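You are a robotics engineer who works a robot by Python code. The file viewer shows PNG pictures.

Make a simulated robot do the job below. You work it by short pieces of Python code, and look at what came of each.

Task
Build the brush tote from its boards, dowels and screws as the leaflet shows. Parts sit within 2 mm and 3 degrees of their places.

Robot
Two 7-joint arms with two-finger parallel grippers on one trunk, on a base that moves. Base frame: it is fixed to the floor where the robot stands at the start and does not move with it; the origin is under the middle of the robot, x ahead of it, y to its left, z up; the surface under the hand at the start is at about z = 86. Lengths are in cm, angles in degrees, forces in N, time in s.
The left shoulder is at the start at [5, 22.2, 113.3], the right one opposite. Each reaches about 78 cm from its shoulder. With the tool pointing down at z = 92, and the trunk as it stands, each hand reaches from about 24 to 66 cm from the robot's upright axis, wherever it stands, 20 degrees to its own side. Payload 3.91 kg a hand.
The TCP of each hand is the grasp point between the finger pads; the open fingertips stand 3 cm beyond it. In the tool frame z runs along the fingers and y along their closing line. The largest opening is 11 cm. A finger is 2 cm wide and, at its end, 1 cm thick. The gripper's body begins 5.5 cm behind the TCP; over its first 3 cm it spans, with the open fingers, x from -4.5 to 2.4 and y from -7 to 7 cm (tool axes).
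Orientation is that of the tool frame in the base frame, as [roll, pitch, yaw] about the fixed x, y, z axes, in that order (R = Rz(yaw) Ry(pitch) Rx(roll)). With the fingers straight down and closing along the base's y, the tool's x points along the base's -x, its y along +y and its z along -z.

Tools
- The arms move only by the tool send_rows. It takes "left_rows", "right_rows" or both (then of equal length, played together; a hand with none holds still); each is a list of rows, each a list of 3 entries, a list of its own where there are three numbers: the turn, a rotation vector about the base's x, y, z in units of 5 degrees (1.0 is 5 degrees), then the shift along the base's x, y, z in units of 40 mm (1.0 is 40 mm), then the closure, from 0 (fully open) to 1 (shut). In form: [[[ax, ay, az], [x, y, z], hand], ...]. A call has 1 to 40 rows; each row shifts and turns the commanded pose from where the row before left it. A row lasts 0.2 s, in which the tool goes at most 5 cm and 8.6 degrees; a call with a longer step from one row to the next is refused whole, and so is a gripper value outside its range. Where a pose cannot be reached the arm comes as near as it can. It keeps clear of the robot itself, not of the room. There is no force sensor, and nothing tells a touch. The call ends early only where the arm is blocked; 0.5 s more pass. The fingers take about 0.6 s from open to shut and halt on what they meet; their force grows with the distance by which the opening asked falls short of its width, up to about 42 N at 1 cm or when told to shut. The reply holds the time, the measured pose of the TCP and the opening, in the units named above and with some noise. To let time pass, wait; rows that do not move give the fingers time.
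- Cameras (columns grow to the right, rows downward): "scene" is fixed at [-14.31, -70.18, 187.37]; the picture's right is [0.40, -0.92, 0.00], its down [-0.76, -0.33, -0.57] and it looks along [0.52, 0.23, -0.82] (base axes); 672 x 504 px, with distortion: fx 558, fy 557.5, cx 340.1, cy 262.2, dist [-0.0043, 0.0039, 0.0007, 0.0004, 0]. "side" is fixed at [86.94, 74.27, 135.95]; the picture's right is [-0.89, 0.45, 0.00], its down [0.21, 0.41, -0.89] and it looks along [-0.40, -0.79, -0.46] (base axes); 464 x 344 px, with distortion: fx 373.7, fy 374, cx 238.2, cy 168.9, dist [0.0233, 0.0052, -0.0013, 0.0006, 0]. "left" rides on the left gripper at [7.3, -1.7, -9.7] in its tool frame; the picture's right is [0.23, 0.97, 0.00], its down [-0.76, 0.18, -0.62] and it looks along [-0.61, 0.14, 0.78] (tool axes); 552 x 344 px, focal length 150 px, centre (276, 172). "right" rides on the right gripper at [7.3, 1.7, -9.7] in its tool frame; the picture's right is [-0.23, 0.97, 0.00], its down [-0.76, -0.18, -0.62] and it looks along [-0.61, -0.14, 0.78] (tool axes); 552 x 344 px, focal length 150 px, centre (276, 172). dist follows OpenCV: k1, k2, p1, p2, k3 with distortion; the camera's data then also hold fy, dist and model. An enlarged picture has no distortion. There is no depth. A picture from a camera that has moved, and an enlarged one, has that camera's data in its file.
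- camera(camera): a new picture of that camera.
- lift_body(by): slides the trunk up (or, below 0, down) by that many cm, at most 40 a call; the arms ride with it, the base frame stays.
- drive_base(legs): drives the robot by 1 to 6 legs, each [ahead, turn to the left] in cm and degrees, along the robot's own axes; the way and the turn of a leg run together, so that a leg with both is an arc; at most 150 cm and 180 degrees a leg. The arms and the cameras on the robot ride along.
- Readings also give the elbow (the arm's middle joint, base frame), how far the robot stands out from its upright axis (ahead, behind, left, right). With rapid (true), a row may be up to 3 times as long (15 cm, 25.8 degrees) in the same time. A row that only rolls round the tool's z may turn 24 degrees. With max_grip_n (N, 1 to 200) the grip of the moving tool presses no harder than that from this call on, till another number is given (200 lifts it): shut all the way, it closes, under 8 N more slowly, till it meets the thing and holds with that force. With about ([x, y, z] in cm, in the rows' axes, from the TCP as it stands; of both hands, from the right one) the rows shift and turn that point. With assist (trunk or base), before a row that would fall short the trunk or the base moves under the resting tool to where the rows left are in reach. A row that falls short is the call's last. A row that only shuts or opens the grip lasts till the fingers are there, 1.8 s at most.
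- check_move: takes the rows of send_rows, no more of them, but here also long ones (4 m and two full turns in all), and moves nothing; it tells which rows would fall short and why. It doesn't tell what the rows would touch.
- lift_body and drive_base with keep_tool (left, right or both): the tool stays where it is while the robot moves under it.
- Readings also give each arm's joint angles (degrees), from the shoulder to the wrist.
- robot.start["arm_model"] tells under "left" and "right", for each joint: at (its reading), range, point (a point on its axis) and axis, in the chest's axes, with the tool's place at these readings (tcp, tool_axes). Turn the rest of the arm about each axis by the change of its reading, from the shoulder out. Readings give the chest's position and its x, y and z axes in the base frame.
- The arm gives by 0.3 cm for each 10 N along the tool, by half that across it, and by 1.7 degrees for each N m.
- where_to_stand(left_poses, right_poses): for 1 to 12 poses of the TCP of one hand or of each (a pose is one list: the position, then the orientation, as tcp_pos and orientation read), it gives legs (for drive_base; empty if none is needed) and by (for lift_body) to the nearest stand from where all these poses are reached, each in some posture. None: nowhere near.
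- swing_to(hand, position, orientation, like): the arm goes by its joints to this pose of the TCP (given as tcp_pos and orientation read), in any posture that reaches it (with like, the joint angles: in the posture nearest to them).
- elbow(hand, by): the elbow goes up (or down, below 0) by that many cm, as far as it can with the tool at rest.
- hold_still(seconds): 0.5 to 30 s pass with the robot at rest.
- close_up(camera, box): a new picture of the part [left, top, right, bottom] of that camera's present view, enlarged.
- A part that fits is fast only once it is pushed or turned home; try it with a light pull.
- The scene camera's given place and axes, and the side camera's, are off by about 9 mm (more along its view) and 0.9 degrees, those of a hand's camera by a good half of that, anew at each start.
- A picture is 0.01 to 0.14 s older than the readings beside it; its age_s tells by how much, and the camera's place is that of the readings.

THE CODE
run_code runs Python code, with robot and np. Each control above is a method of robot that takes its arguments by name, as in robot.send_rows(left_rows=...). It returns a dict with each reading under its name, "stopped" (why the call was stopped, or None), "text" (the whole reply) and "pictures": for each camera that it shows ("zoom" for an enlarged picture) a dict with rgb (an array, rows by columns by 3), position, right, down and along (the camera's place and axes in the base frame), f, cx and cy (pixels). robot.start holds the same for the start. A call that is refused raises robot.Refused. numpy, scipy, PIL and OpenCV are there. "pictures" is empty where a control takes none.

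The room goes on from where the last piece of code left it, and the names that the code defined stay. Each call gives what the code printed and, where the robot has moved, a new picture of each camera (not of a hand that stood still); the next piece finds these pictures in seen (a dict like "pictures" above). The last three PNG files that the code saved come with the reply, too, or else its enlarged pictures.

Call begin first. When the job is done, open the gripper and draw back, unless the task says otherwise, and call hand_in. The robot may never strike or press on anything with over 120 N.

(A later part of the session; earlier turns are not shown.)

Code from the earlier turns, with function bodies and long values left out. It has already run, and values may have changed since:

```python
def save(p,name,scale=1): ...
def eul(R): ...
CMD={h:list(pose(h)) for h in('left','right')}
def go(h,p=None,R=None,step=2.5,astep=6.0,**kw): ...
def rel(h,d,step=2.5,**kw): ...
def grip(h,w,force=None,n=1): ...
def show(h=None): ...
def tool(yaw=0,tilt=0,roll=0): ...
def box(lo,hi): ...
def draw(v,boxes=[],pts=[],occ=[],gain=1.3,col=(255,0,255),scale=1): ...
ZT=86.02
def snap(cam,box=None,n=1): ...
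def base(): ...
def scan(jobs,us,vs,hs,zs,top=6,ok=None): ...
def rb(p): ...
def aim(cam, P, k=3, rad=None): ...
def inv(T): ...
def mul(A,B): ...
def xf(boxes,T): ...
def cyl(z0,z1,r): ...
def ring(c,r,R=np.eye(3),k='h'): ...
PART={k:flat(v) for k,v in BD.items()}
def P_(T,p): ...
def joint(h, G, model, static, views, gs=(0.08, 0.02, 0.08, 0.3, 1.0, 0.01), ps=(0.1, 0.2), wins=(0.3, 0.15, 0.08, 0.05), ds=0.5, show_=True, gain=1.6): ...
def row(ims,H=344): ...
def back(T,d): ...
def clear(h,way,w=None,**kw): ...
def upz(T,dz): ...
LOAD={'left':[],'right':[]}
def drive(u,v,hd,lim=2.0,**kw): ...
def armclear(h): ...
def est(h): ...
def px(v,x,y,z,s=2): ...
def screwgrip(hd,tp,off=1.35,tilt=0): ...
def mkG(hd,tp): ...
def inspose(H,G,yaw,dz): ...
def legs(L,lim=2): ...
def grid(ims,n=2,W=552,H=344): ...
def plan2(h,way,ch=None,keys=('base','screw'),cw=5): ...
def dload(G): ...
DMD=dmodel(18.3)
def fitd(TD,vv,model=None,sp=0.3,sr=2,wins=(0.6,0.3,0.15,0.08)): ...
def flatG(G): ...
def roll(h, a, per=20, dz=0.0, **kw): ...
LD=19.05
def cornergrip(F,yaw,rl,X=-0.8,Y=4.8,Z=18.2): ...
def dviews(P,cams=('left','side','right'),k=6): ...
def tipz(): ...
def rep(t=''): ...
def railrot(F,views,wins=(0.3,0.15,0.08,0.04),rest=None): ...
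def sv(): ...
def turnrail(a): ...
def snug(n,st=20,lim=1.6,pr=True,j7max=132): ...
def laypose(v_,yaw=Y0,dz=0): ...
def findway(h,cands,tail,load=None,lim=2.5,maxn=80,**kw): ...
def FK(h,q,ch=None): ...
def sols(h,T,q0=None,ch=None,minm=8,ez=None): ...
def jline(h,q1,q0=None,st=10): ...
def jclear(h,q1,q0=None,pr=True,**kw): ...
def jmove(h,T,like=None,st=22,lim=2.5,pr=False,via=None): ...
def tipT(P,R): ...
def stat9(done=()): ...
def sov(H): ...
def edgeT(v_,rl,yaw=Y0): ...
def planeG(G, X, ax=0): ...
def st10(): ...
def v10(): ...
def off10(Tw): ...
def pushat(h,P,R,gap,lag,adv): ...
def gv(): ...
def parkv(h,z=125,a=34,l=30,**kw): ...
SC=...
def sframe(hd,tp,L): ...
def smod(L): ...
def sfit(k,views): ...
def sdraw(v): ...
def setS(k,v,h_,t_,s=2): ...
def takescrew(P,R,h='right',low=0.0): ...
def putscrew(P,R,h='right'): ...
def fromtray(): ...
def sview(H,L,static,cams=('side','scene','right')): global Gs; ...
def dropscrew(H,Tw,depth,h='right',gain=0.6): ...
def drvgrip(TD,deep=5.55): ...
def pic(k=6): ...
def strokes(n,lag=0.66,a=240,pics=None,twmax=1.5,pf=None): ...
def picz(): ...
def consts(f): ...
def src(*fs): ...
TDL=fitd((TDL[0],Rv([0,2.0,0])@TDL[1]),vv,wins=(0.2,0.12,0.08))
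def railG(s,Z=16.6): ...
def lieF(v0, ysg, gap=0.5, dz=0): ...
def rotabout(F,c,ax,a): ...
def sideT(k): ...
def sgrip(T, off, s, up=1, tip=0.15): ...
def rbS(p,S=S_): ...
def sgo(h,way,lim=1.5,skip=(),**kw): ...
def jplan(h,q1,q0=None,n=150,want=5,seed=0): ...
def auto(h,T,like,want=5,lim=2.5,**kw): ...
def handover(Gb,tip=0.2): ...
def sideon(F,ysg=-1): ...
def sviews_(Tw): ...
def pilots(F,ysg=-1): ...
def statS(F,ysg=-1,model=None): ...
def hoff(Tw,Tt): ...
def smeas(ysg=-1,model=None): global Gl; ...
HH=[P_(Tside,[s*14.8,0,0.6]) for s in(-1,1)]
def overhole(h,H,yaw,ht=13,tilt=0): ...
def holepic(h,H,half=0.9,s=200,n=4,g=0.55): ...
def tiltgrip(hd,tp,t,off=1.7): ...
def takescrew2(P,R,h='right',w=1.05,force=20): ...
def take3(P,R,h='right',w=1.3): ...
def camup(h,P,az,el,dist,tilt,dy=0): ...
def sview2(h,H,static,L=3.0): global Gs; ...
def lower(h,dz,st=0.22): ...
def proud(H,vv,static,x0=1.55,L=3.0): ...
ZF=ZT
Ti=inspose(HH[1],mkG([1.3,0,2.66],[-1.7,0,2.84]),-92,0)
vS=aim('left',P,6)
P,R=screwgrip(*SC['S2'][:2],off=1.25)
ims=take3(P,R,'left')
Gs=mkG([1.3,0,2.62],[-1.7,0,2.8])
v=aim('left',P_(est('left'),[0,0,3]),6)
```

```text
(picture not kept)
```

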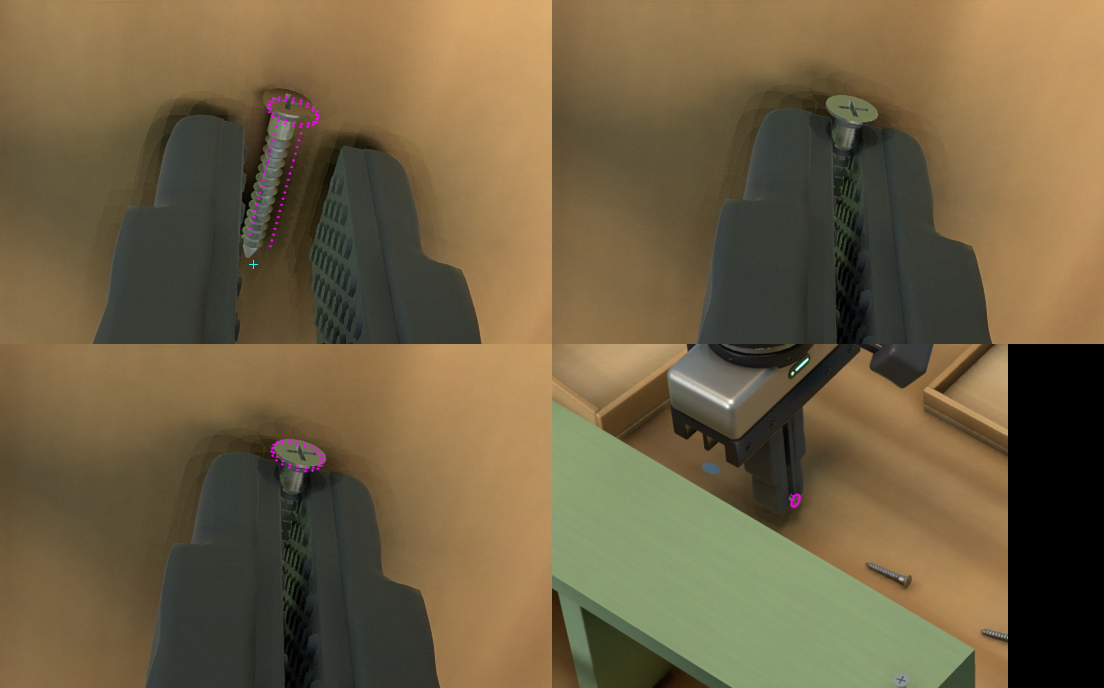

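```python
del SC['S2']
T0=CMD['left']; sgo('left',[upz(T0,16),(np.array([58,-14,116.]),tool(-85,20,180))])
legs([[0,0-base()[2]]])
H=HH[1]; Ti=inspose(H,Gs,-88,0)
sgo('left',[(np.array([54,6,114.]),tool(-80,55,180)),upz(Ti,8),upz(Ti,2)],step=2); print(armclear('left'))
TR=camup('right',H+[0,0,0.5],-117,31,27,78); print(TR[0],plan2('right',[upz(TR,8),TR])[:2],clear('right',[TR]))
sgo('right',[upz(back(TR,6),8),upz(back(TR,3),3),TR],lim=2); print(armclear('right'))
Tw,ims=sview2('left',H,PART['base']); save(grid(ims[:4]),'a.png')
```

```text
left [ 57.97 -13.95 115.98] err [-0.02  0.04 -0.02] [0.1 0.2 0.3] w 0.3 q [104  59 -86  96 -74  87 -21]
(np.float64(12.594860039589044), 'base')
base [  3.9 -17.2  -0.2]
left [ 53.7    3.17 104.21] err [ 0.01 -0.05  0.08] [-0.1 -0.  -0.1] w 0.3 q [  56   53  -68   71  -16   72 -101]
(np.float64(7.3), 'rack')
[ 45.206 -13.332 105.871] (16.5, array([  28.,   13.,  -30.,  127., -131.,   62.,   -7.])) 2.408044507042348
right [ 44.99 -13.18 105.88] err [-0.13  0.09  0.01] [-0.1 -0.1  0.1] w 2.01 q [  46   39  -68  122 -147   24   25]
(np.float64(5.4), 'base')
 joint n 1233 med 0.013 hand [ 0.04 -0.   -0.23 -0.    0.59 -0.16] grasp [ 0.12  0.01 -0.16  0.   -0.24  0.  ]
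 tip-hole [0.   0.07 2.04] lean [ 0.6 -0.1]
at 2481 s; pictures: scene, right, left, side, t.png, a.png
```

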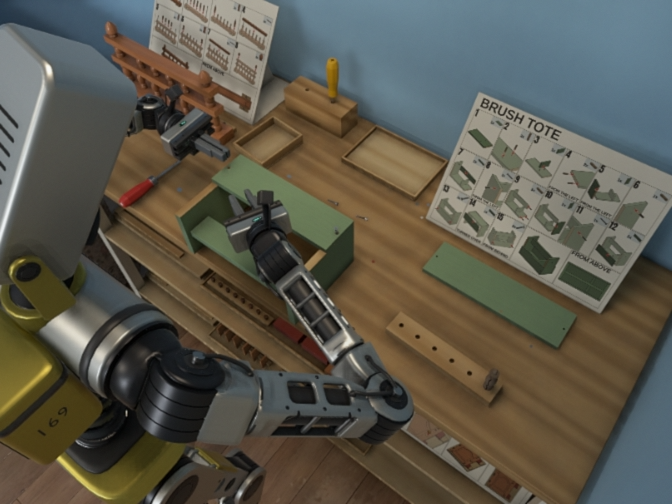

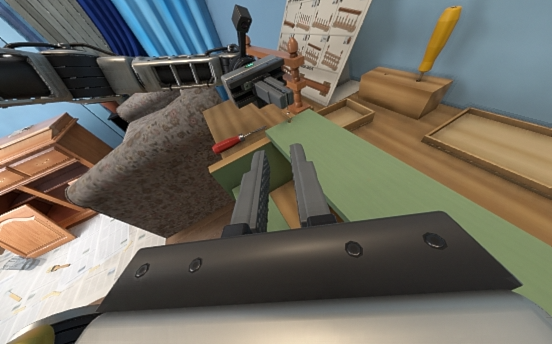

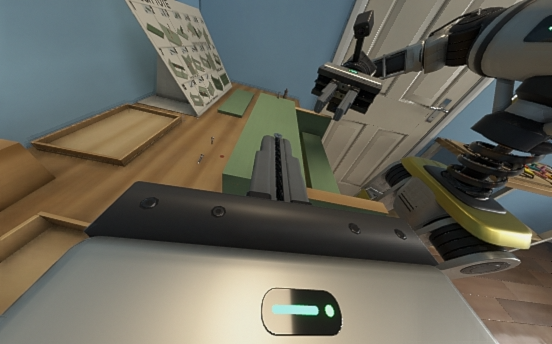

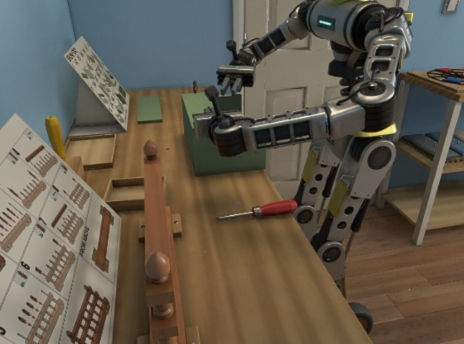

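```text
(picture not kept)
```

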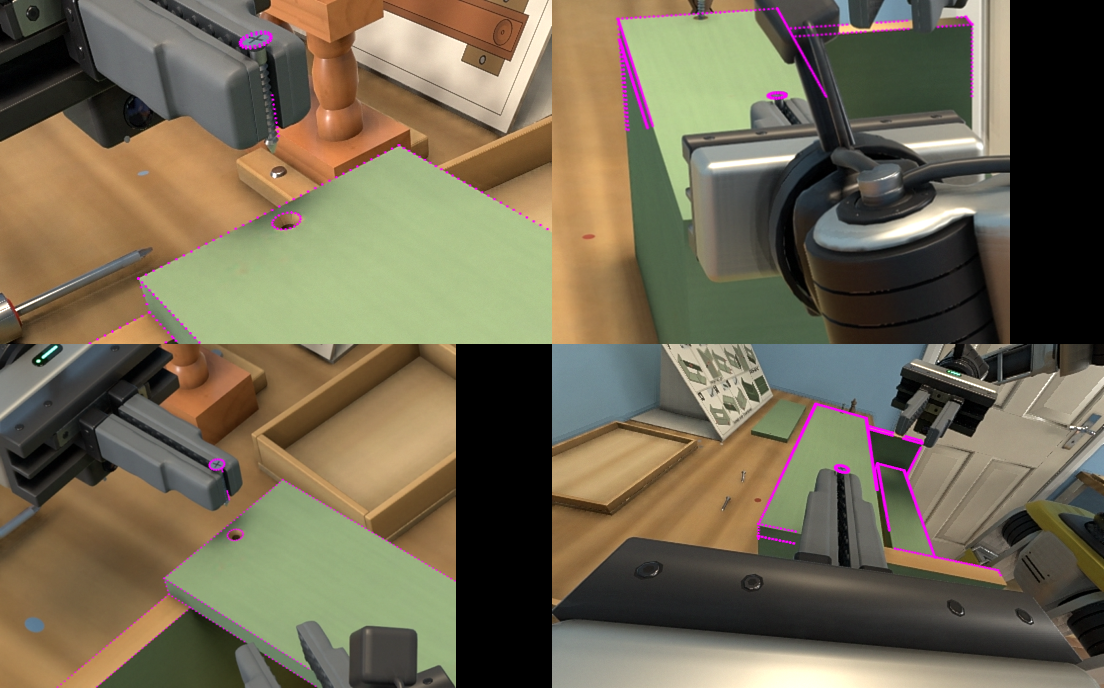

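```python
d=H+[0,0,0.25]-Tw[0]; rel('left',d,step=0.6,free=False); show('left')
Tw,ims=sview2('left',H,PART['base']); 
v=aim('right',H+[0,0,0.5],6); ims[1]=draw(v,pts=[H,Tw[0]],gain=1.6,scale=2)[170:514,276:828]
save(grid(ims[:4]),'a.png')
```

```text
left [ 53.63   3.15 102.28] err [-0.05  0.01 -0.06] [-0.  0.  0.] w 0.28 q [  54   51  -68   68  -17   73 -104]
 joint n 1278 med 0.016 hand [ 0.08 -0.11 -0.09 -0.03  0.35 -0.1 ] grasp [-0.01 -0.   -0.04 -0.   -0.52 -0.  ]
 tip-hole [ 0.01 -0.03  0.26] lean [ 0.4 -0.6]
at 2482 s; pictures: scene, left, side, t.png, a.png
```

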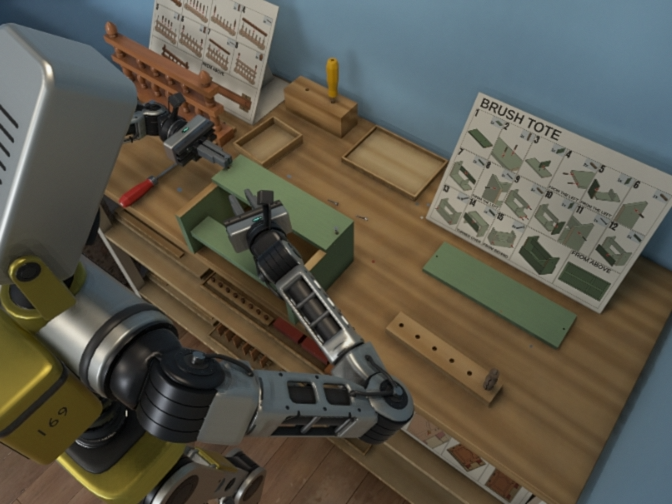

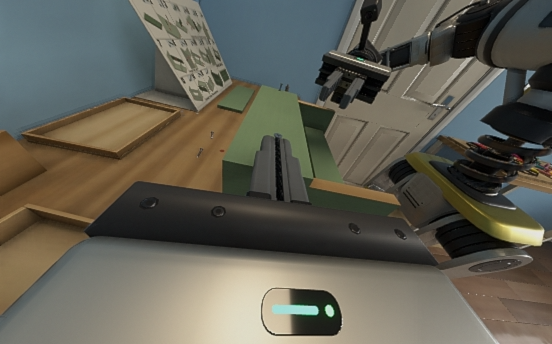

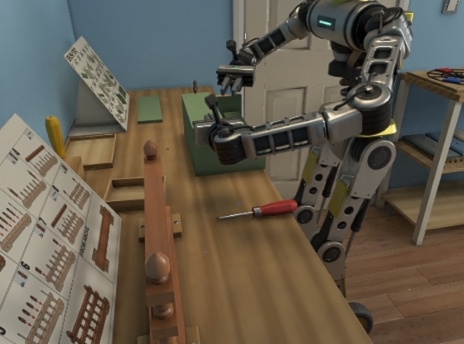

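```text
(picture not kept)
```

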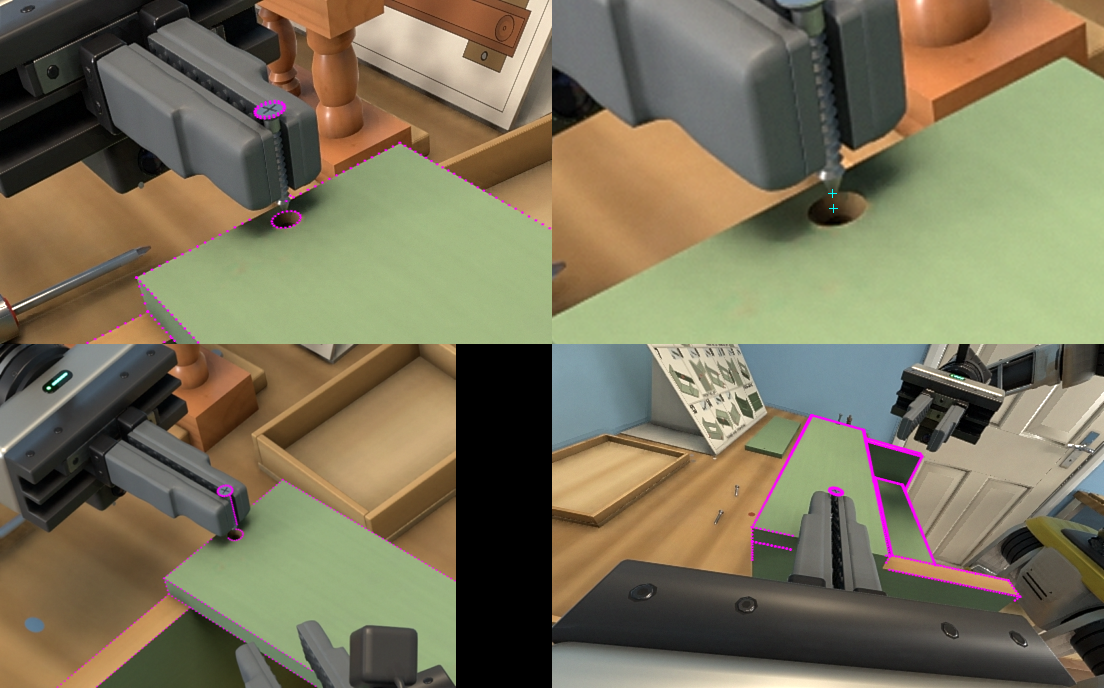

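```python
lower('left',0.74)
ims=[draw(aim('right',H+[0,0,1],6),gain=1.6),draw(aim('scene',H+[0,0,1],6),gain=1.6)]
save(row(ims),'a.png')
```

```text
[-0.04  0.1  -0.31] [-0.1   0.11 -0.15]
[-0.03  0.   -0.5 ] [-0.11  0.06 -0.12]
[ 0.1  -0.12 -0.67] [ 0.01 -0.06 -0.07]
[ 0.02 -0.01 -0.86] [-0.02 -0.   -0.17]
at 2484 s; pictures: scene, left, side, t.png, a.png
```

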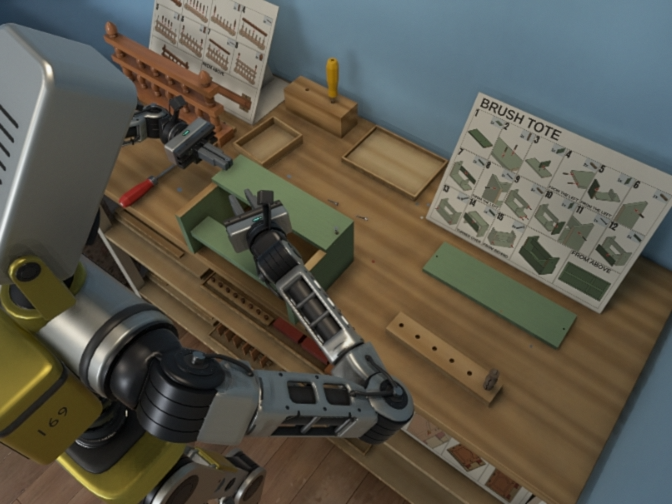

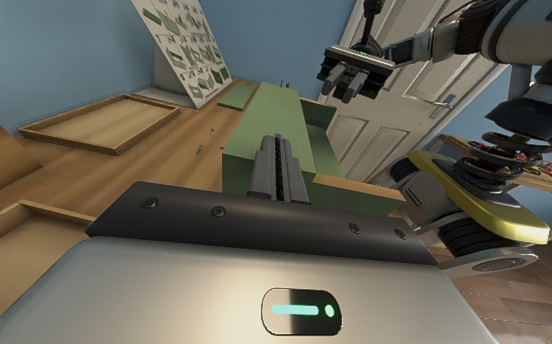

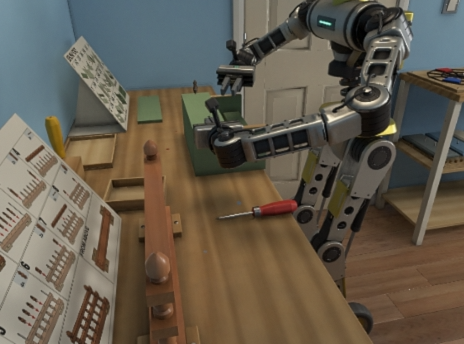

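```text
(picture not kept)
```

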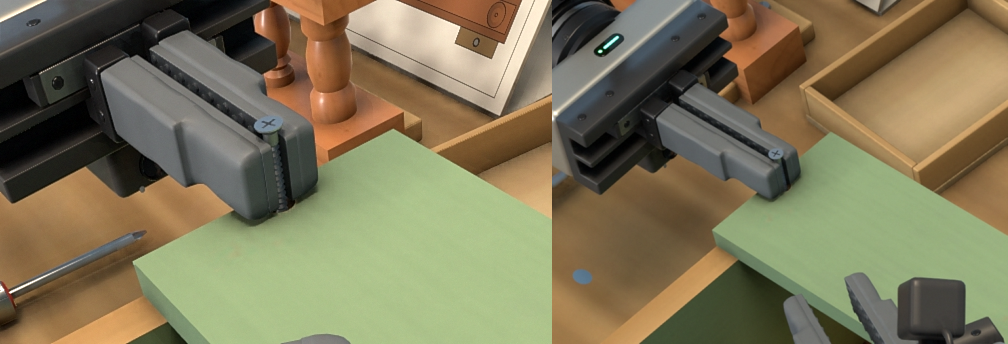

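```python
print(grip('left',0.65,n=3),grip('left',1.05,n=3)); im0=draw(aim('right',H+[0,0,1],6),gain=1.6)
rel('left',[0,0,0.15],free=False); grip('left',2.0); go('left',*upz(back(CMD['left'],3),0.6),step=1); go('left',*upz(back(CMD['left'],4),3),step=1.5)
vv=[aim(c,H+[0,0,0.8],6) for c in ('left','right','scene')]
x,ims=proud(H,vv,PART['base']); save(grid([im0]+ims),'a.png')
```

```text
0.84 1.03
 proud 1.54 head offset [-0.01  0.06] 449 0.008
at 2490 s; pictures: scene, left, side, t.png, a.png
```

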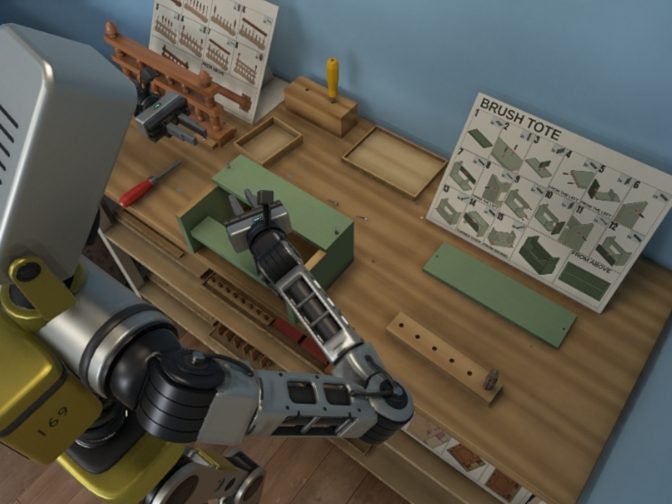

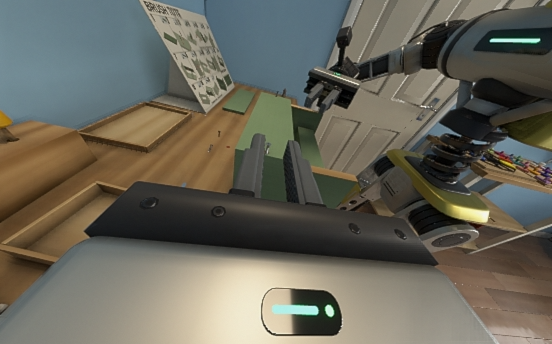

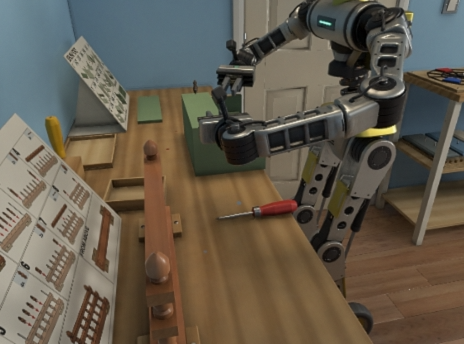

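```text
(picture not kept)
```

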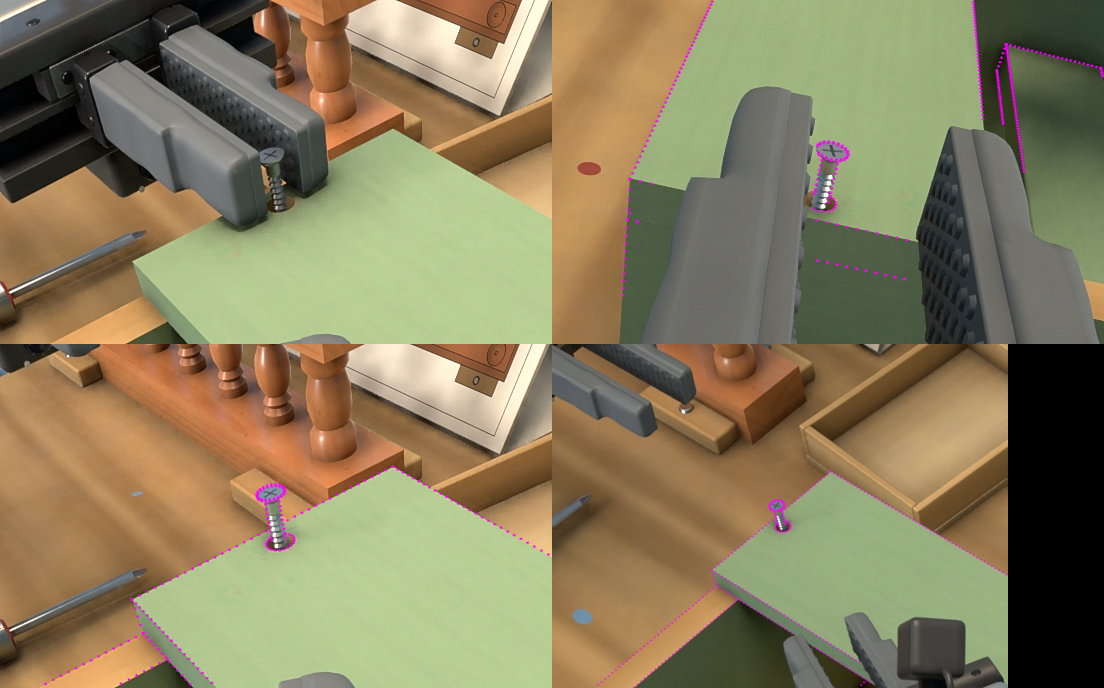

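```python
PART['screw']=[box(H_-[0.5,0.5,0],H_+[0.5,0.5,1.7]) for H_ in HH]
sgo('left',[upz(back(CMD['left'],1),8),(np.array([48,10,120.]),tool(-50,40,180))])
sgo('right',[upz(back(CMD['right'],4),7),(np.array([45,-32,120.]),tool(40,40,180))])
def dpose(H,dz,yaw): return H+[0,0,dz+13.6],tool(yaw,0,180)
LK=[camup('left',HH[0]+[0,0,0.5],115,28,28,80),camup('left',HH[1]+[0,0,0.5],115,22,24,85)]
print([ (T[0].round(1),round(clear('left',[T],other=False),1)) for T in LK])
for i in (0,1):
    r=scan([('right',[dpose(HH[i],6,20),dpose(HH[i],0,20)]),('left',[LK[i]])],(-4,0,4),(-20,-10,0,10),(-15,0,15,30),(115,121.7),top=5)
```

```text
left [ 48.    10.04 119.93] err [-0.    0.03 -0.06] [0.2 0.1 0.2] w 1.9 q [ 94  76 -69 111 -72  73 -12]
right [ 45.09 -32.07 120.02] err [ 0.06 -0.05  0.01] [ 0.2  0.1 -0. ] w 2.01 q [ 87  59 -58 127 -92  79  29]
[(array([ 44.8, -14.8, 105.5]), np.float64(1.9)), (array([ 46.7,  11.9, 102.1]), np.float64(7.2))]
25.1 (4, -20, 15, 121.7) [(25.1, [135, 39, -121, 92, -57, 90, 38]), (32.3, [28, 22, -39, 112, -99, 47, -39])]
24.0 (0, -10, 0, 121.7) [(24.0, [126, 25, -122, 66, -55, 91, 12]), (31.4, [28, 22, -41, 113, -120, 39, -20])]
23.6 (0, -20, 15, 121.7) [(23.6, [130, 36, -120, 80, -58, 91, 31]), (41.9, [49, 30, -62, 102, -78, 28, -45])]
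23.2 (0, -10, 30, 121.7) [(23.7, [-3, 123, 8, 98, -57, 89, 21]), (23.2, [70, 0, -92, 83, -47, 12, -64])]
23.0 (4, -10, 0, 121.7) [(23.6, [132, 30, -123, 80, -54, 88, 18]), (23.0, [16, 16, -33, 121, -127, 47, -22])]
26.8 (4, 0, 15, 121.7) [(26.8, [129, 23, -117, 80, -54, 88, 42]), (43.0, [25, 29, -36, 101, -73, 46, -65])]
26.6 (4, -10, 30, 121.7) [(26.6, [131, 27, -120, 81, -54, 88, 53]), (44.3, [70, 31, -93, 77, -5, 47, -108])]
25.4 (4, 10, 0, 121.7) [(25.4, [126, 18, -115, 72, -54, 90, 27]), (28.9, [7, 19, -20, 115, -102, 46, -49])]
25.0 (0, -10, 30, 121.7) [(25.0, [127, 25, -121, 71, -54, 90, 46]), (32.6, [68, 23, -87, 64, -12, 52, -104])]
24.7 (4, 10, 15, 121.7) [(24.7, [134, 39, -122, 90, -57, 90, 36]), (42.2, [49, 30, -75, 102, -58, 14, -67])]
at 2496 s; pictures: scene, right, left, side
```

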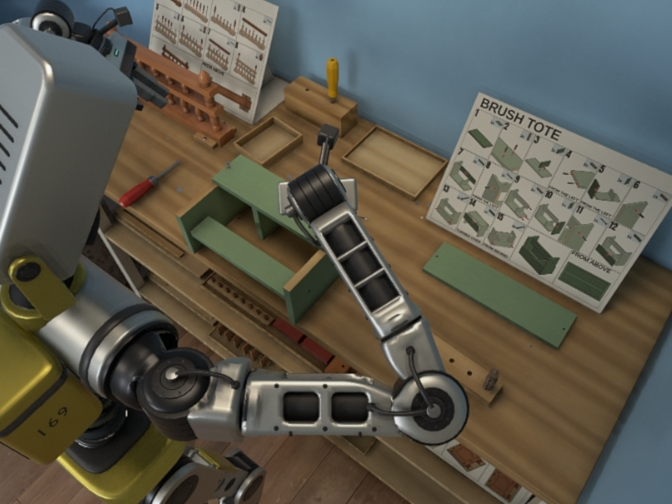

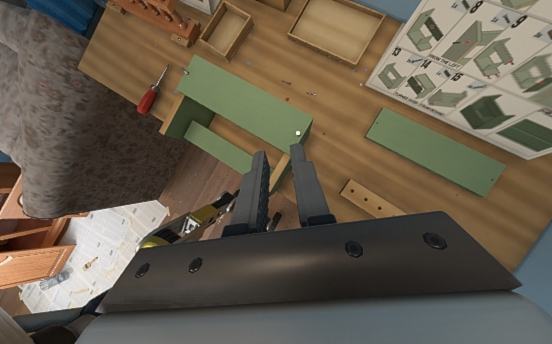

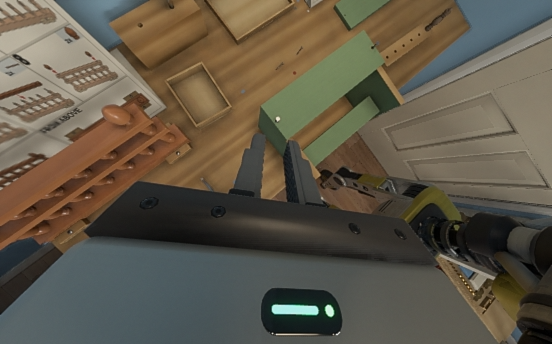

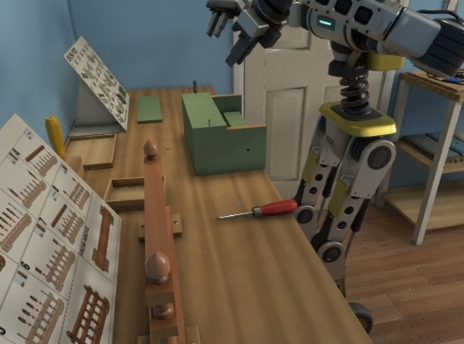

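```python
parkv('left',z=124); parkv('right',z=124,a=42,l=18)
grip('right',5.2)
drive(-13.6,11.5,37); show()
Tg=drvgrip(TDL); print(Tg[0],eul(Tg[1]))
auto('right',(np.array([38,24,104.]),Tg[1]),[24,22,-52,110,-56,-95,-108],want=5)
sgo('right',upz(back(Tg,4),6),skip=('drv',))
vv=[aim('side',P_(TDL,[0,0,9]),4),snap('right'),aim('right',P_(TDL,[0,0,9]),2)]
TDL=fitd(TDL,vv,wins=(0.25,0.12,0.08)); print(TDL[0],TDL[1][:,2])
save(grid([draw(v,xf(DMD,TDL)) for v in vv]),'a.png')
```

```text
left [ 37.88  12.79 123.89] err [-0.08  0.07 -0.09] [-0.1 -0.2  0.1] w 1.9 q [117  68 -77 115 -68 115  52]
right [ 45.92 -35.27 124.11] err [0.02 0.03 0.09] [ 0.   0.2 -0.1] w 2.01 q [115  43 -82  99 -72 108  61]
base [-13.6  11.5  36.6] ([[0.0, -59.0], [-34.0, 0.0], [0.0, 96.0]], np.float64(17.8), 'rwall')
left [ -4.22  55.97 123.89] err [0. 0. 0.] [0. 0. 0.] w 1.9 q [116  68 -77 115 -68 115  52]
right [ 30.65  22.02 124.02] err [0. 0. 0.] [0. 0. 0.] w 5.24 q [115  43 -82  99 -72 108  61]
[43.274 23.467 87.375] [180.    -87.397  -0.838]
plan [[20.0, 18.0, -43.0, 112.0, -58.0, -90.0, -113.0]] clear 6.5 margin 25
to [  20.   18.  -43.  112.  -58.  -90. -113.] margin 25 clear 6.5
right [ 38.07  23.88 104.  ] err [ 0.04 -0.07  0.  ] [ 0.  -0.1  0.1] w 5.24 q [  19   18  -43  112  -59  -89 -113]
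right [39.44 23.42 93.6 ] err [ 0.11 -0.08  0.03] [ 0.1 -0.2 -0. ] w 5.24 q [ 14  18 -45  96 -64 -82 -93]
fitd [ 0.   -0.1  -0.08  8.28 -0.38] 336 0.013
[37.731 23.445 87.543] [ 0.999 -0.008 -0.04 ]
at 2527 s; pictures: scene, right, left, side, t.png, a.png
```

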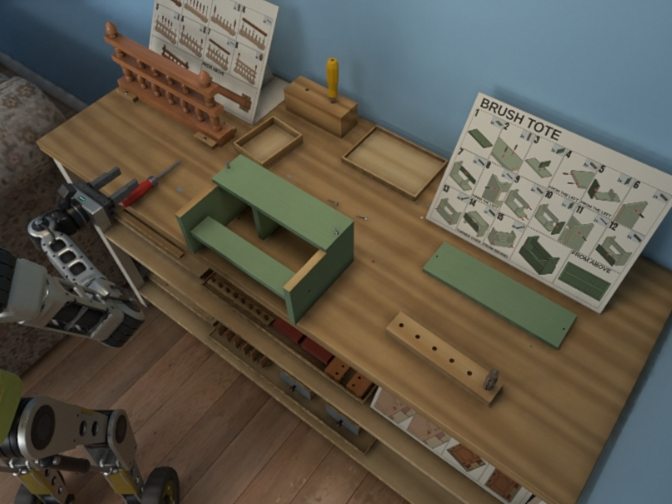

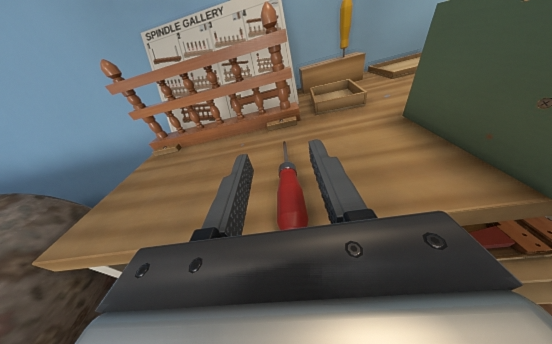

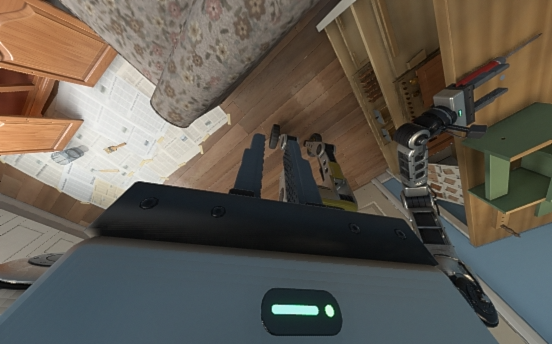

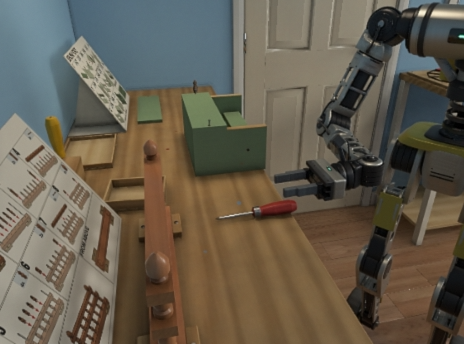

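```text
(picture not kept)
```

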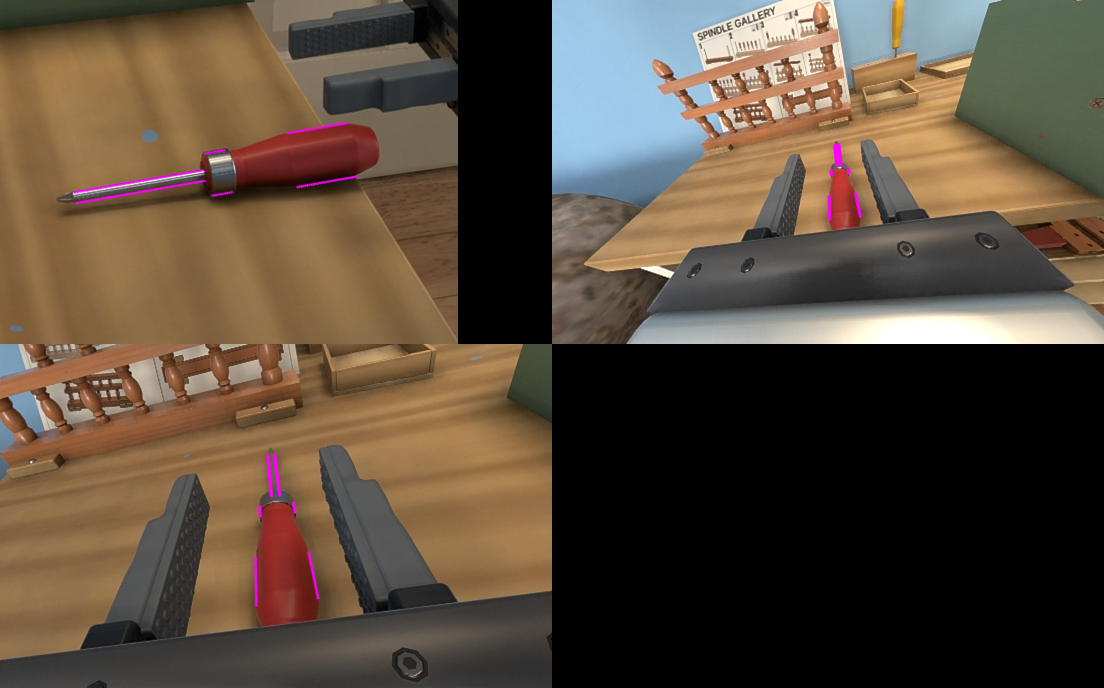

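```python
print(px(vv[0],57,199,86.75,1),P_(TDL,[0,0,LD]))
Tg=drvgrip(TDL); print(clear('right',[Tg],skip=('drv',)))
go('right',*upz(back(Tg,1.2),2),step=1.5); go('right',*back(Tg,0.8),step=0.8); show('right'); go('right',*Tg,step=0.4); show('right')
im0=draw(snap('right'))
print(grip('right',3.6,n=2),grip('right',0,force=200,n=3)); show('right')
del PART['drv']; GD=(np.array([0,0,-5.5]),np.eye(3)); LOAD['right']=dload(GD)
rel('right',[0,0,3],step=1,free=False); rel('right',[0,0,11]); show('right')
T=est('right'); vv=[aim('side',P_(T,[0,0,6]),4),aim('right',P_(T,[0,0,10]),3),aim('scene',P_(T,[0,0,6]),5),aim('left',P_(T,[0,0,6]),4)]
TD=fitd(mul(T,GD),vv,wins=(0.4,0.2,0.1)); G_=mul(inv(T),TD); print(G_[0],G_[1][:,2],P_(G_,[0,0,LD]))
save(grid([draw(v,xf(DMD,TD),pts=[P_(TD,[0,0,LD])]) for v in vv]),'a.png')
```

```text
[56.848 22.892 86.75 ] [56.765 23.285 86.774]
near right {'table': 0.2}
0.1789361756689729
right [42.51 23.52 87.29] err [ 0.02  0.09 -0.05] [ 0.1 -0.1 -0. ] w 5.24 q [ 17  17 -46  79 -66 -76 -80]
right [43.34 23.45 87.22] err [ 0.06  0.04 -0.08] [ 0.1  0.1 -0. ] w 5.24 q [ 18  17 -45  78 -66 -75 -80]
3.64 3.05
right [43.34 23.46 87.22] err [ 0.05  0.05 -0.08] [ 0.1 -0.   0.1] w 3.05 q [ 18  17 -45  78 -66 -75 -80]
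right [ 43.26  23.22 101.42] err [-0.02 -0.16  0.1 ] [0.1 0.1 0.1] w 3.05 q [  21   22  -40  104  -55  -82 -106]
fitd [ 0.01  0.11  0.02 -4.26  0.02] 252 0.015
[ 0.02  -0.112 -5.487] [0.    0.003 1.   ] [ 0.025 -0.054 13.563]
at 2535 s; pictures: scene, right, side, t.png, a.png
```

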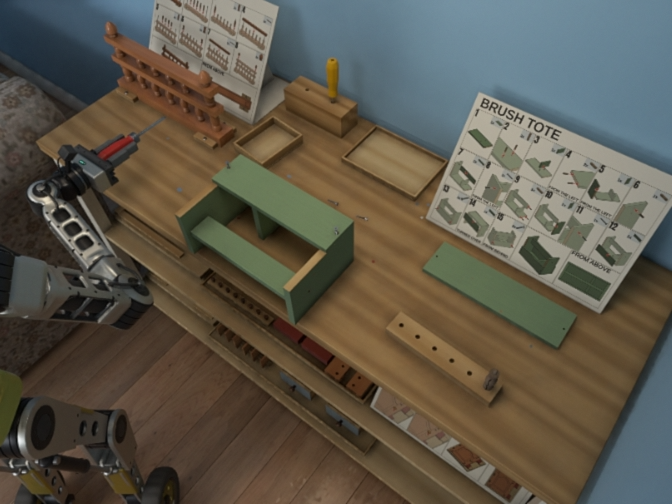

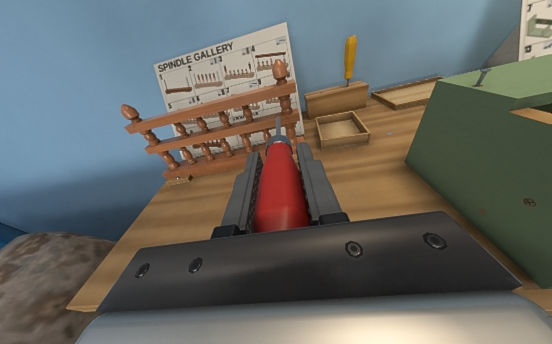

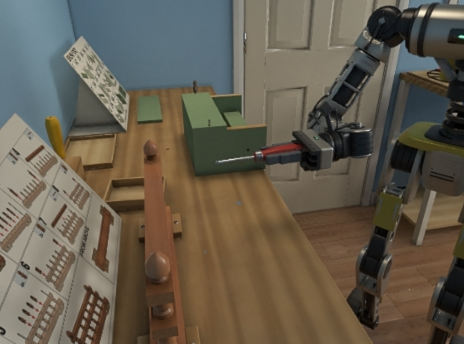

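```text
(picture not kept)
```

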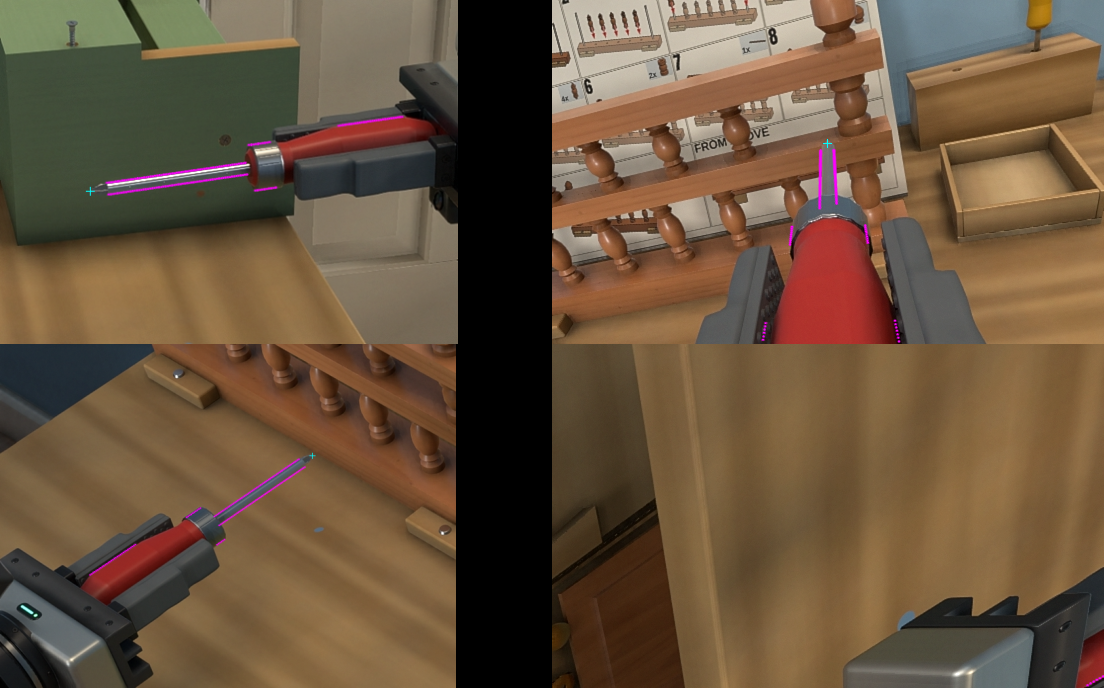

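```python
TIP=np.array([0,0,13.55])
auto('right',(rb([42,-14,130]),tool(base()[2],0,180)),[140,25,-110,75,-50,105,40],want=5)
drive(2,-10,28); show()
Hs=HH[0].copy()
for i in (0,1):
    T=dpose(HH[i],0,28); print(sols('right',T),plan2('left',[LK[i]])[:2])
```

```text
plan [[147.0, 25.0, -122.0, 82.0, -41.0, 96.0, 45.0]] clear 6.9 margin 19
to [ 147.   25. -122.   82.  -41.   96.   45.] margin 19 clear 6.9
right [ 28.53  25.29 130.04] err [0.   0.03 0.02] [ 0.1  0.1 -0.2] w 3.05 q [ 148   25 -125   83  -39   95   44]
base [  1.3 -10.   28.1] ([[0.0, -91.0], [27.0, 0.0], [0.0, 82.0]], np.float64(16.4), 'base')
left [ 17.53  31.99 123.75] err [0. 0. 0.] [0. 0. 0.] w 1.9 q [116  68 -77 115 -68 115  52]
right [ 45.31  -3.06 130.02] err [0. 0. 0.] [0. 0. 0.] w 3.05 q [ 148   24 -125   83  -39   95   44]
(array([ 145.927,   78.051, -132.106,  105.77 ,  -76.739,   99.804,   24.788]), np.float64(14.893755782909352)) (22.0, array([ 70.,   5., -92.,  89., -60.,  10., -51.]))
(array([ 122.027,   24.989, -120.889,   77.923,  -58.299,   82.113,   42.702]), np.float64(26.110749163833347)) (41.9, array([  70.,   29.,  -93.,   71.,   -4.,   49., -108.]))
at 2561 s; pictures: scene, right, left, side
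```

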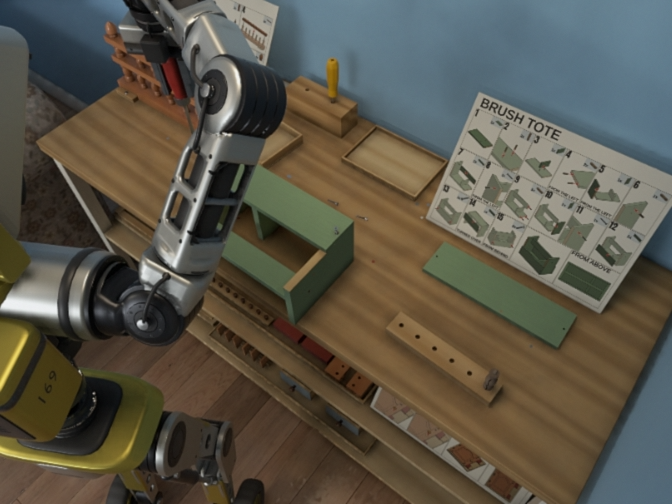

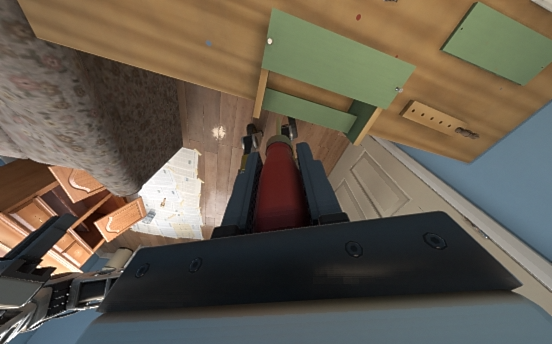

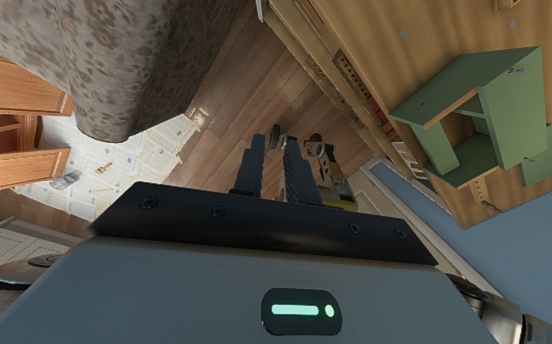

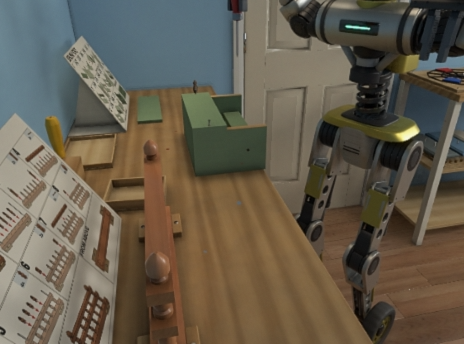

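```python
Hs=HH[1].copy(); grip('left',6)
sgo('right',[dpose(Hs,9,28),dpose(Hs,3.0,28)],lim=1.0)
sgo('left',[(np.array([36,28,116.]),tool(-25,45,180)),upz(back(LK[1],5),5),LK[1]],lim=2); print(armclear('left'))
DM=[cyl(10.6,LD-0.9,0.3)]
def bitview(H,hgt,static):
    T=est('right'); vv=[aim('left',H+[0,0,hgt+1],6),aim('side',H+[0,0,hgt+1],6),aim('scene',H+[0,0,hgt+1],6)]
    return vv,[draw(v,pts=[H+[0,0,hgt],P_(T,TIP)],gain=1.6) for v in vv]
vv,ims=bitview(Hs,1.54,PART['base']); print(DMD); save(grid(ims),'a.png')
```

```text
near right {'screw': 1.4}
right [ 53.62   0.57 116.92] err [-0.09  0.01  0.06] [-0.   0.1  0.1] w 3.05 q [ 128   22 -126   76  -51   82   39]
left [ 46.62  11.93 102.03] err [-0.03  0.03 -0.05] [-0.1 -0.1 -0. ] w 5.98 q [ 52  25 -60  71 -40  56 -89]
(np.float64(12.1), 'table')
[(array([0. , 0. , 3.4]), array([1.58, 1.58, 1.9 ]), array([[1., 0., 0.],
       [0., 1., 0.],
       [0., 0., 1.]]), 'c'), (array([0. , 0. , 9.7]), array([1.22, 1.22, 0.6 ]), array([[1., 0., 0.],
       [0., 1., 0.],
       [0., 0., 1.]]), 'c'), (array([ 0.  ,  0.  , 14.35]), array([0.31, 0.31, 3.95]), array([[1., 0., 0.],
       [0., 1., 0.],
       [0., 0., 1.]]), 'c')]
at 2569 s; pictures: scene, right, left, side, t.png, a.png
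```

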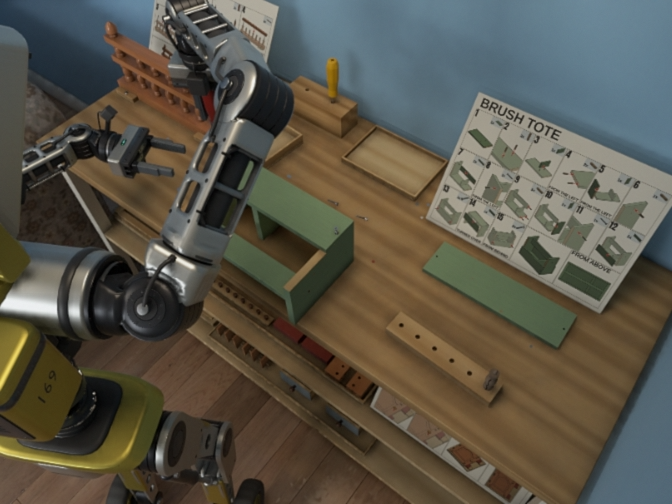

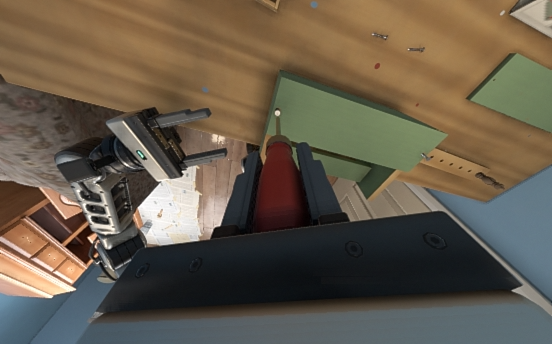

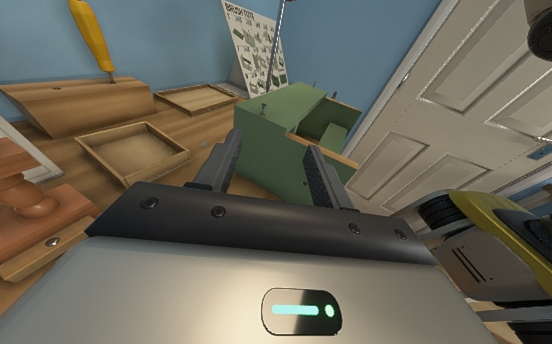

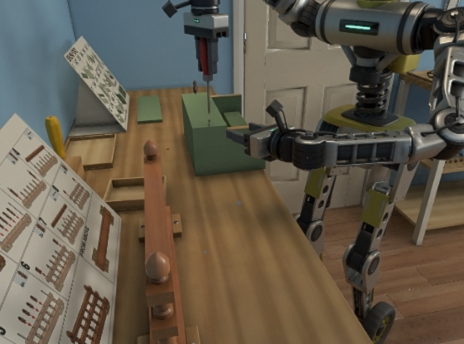

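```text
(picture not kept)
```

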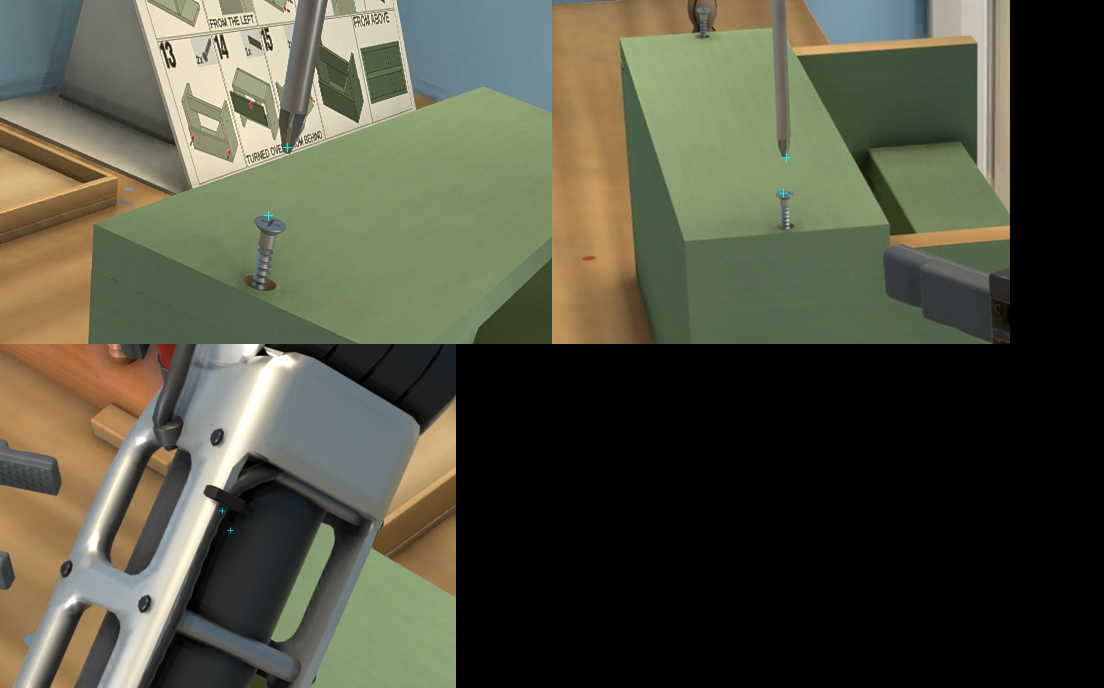

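```python
def scr(H,hg,off=(0,0)): return xf(smod(3.0)[1:]+[cyl(3.0-hg+0.05,2.7,0.195)],(H+[off[0],off[1],hg-3.0],np.eye(3)))+[ring(H,0.41,k='e')]
def bitfit(H,hg,off=(0,0),cams=('left','side','right')):
    global GD
    vv=[aim(c,H+[0,0,hg+(2 if c!='right' else 0)],6 if c!='left' else 5) for c in cams]
    Tw,G2,ims=joint('right',GD,[DMD[2]],PART['base']+scr(H,hg,off),vv,gs=(0.05,0.05,0.01,0.2,0.2,0.01),wins=(0.25,0.12,0.06),ds=0.3)
    tp=P_(Tw,[0,0,LD]); print(' tip-head',(tp-H-[off[0],off[1],hg]).round(2),'lean',np.degrees(Tw[1][:2,2]).round(1))
    return tp,ims
rel('right',[0.08,0,-1.2],step=0.5,free=False)
tp,ims=bitfit(Hs,1.54,(-0.01,0.06)); save(grid(ims),'a.png')
```

```text
joint n 1072 med 0.009 hand [ 0.22  0.08  0.06 -0.09  0.   -0.02] grasp [-0.01  0.    0.    0.11 -0.19  0.  ]
 tip-head [ 0.08 -0.04  0.39] lean [-0.4 -0.2]
at 2570 s; pictures: scene, right, side, t.png, a.png
```

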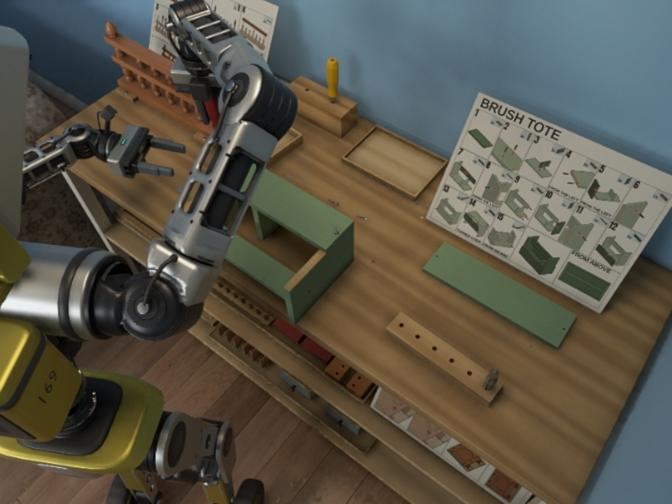

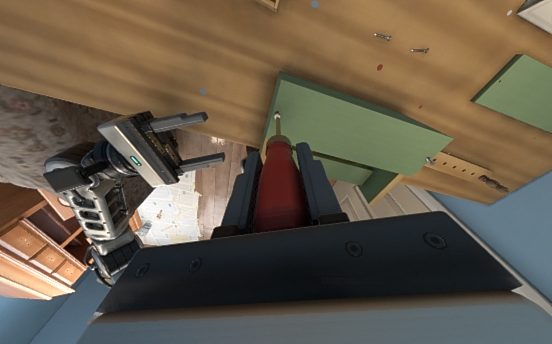

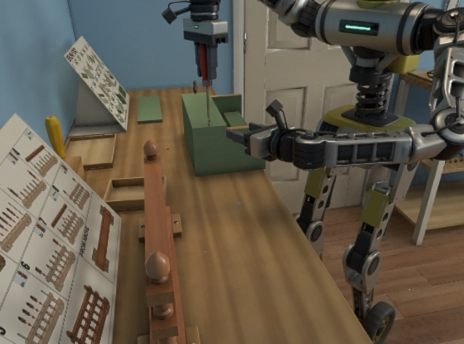

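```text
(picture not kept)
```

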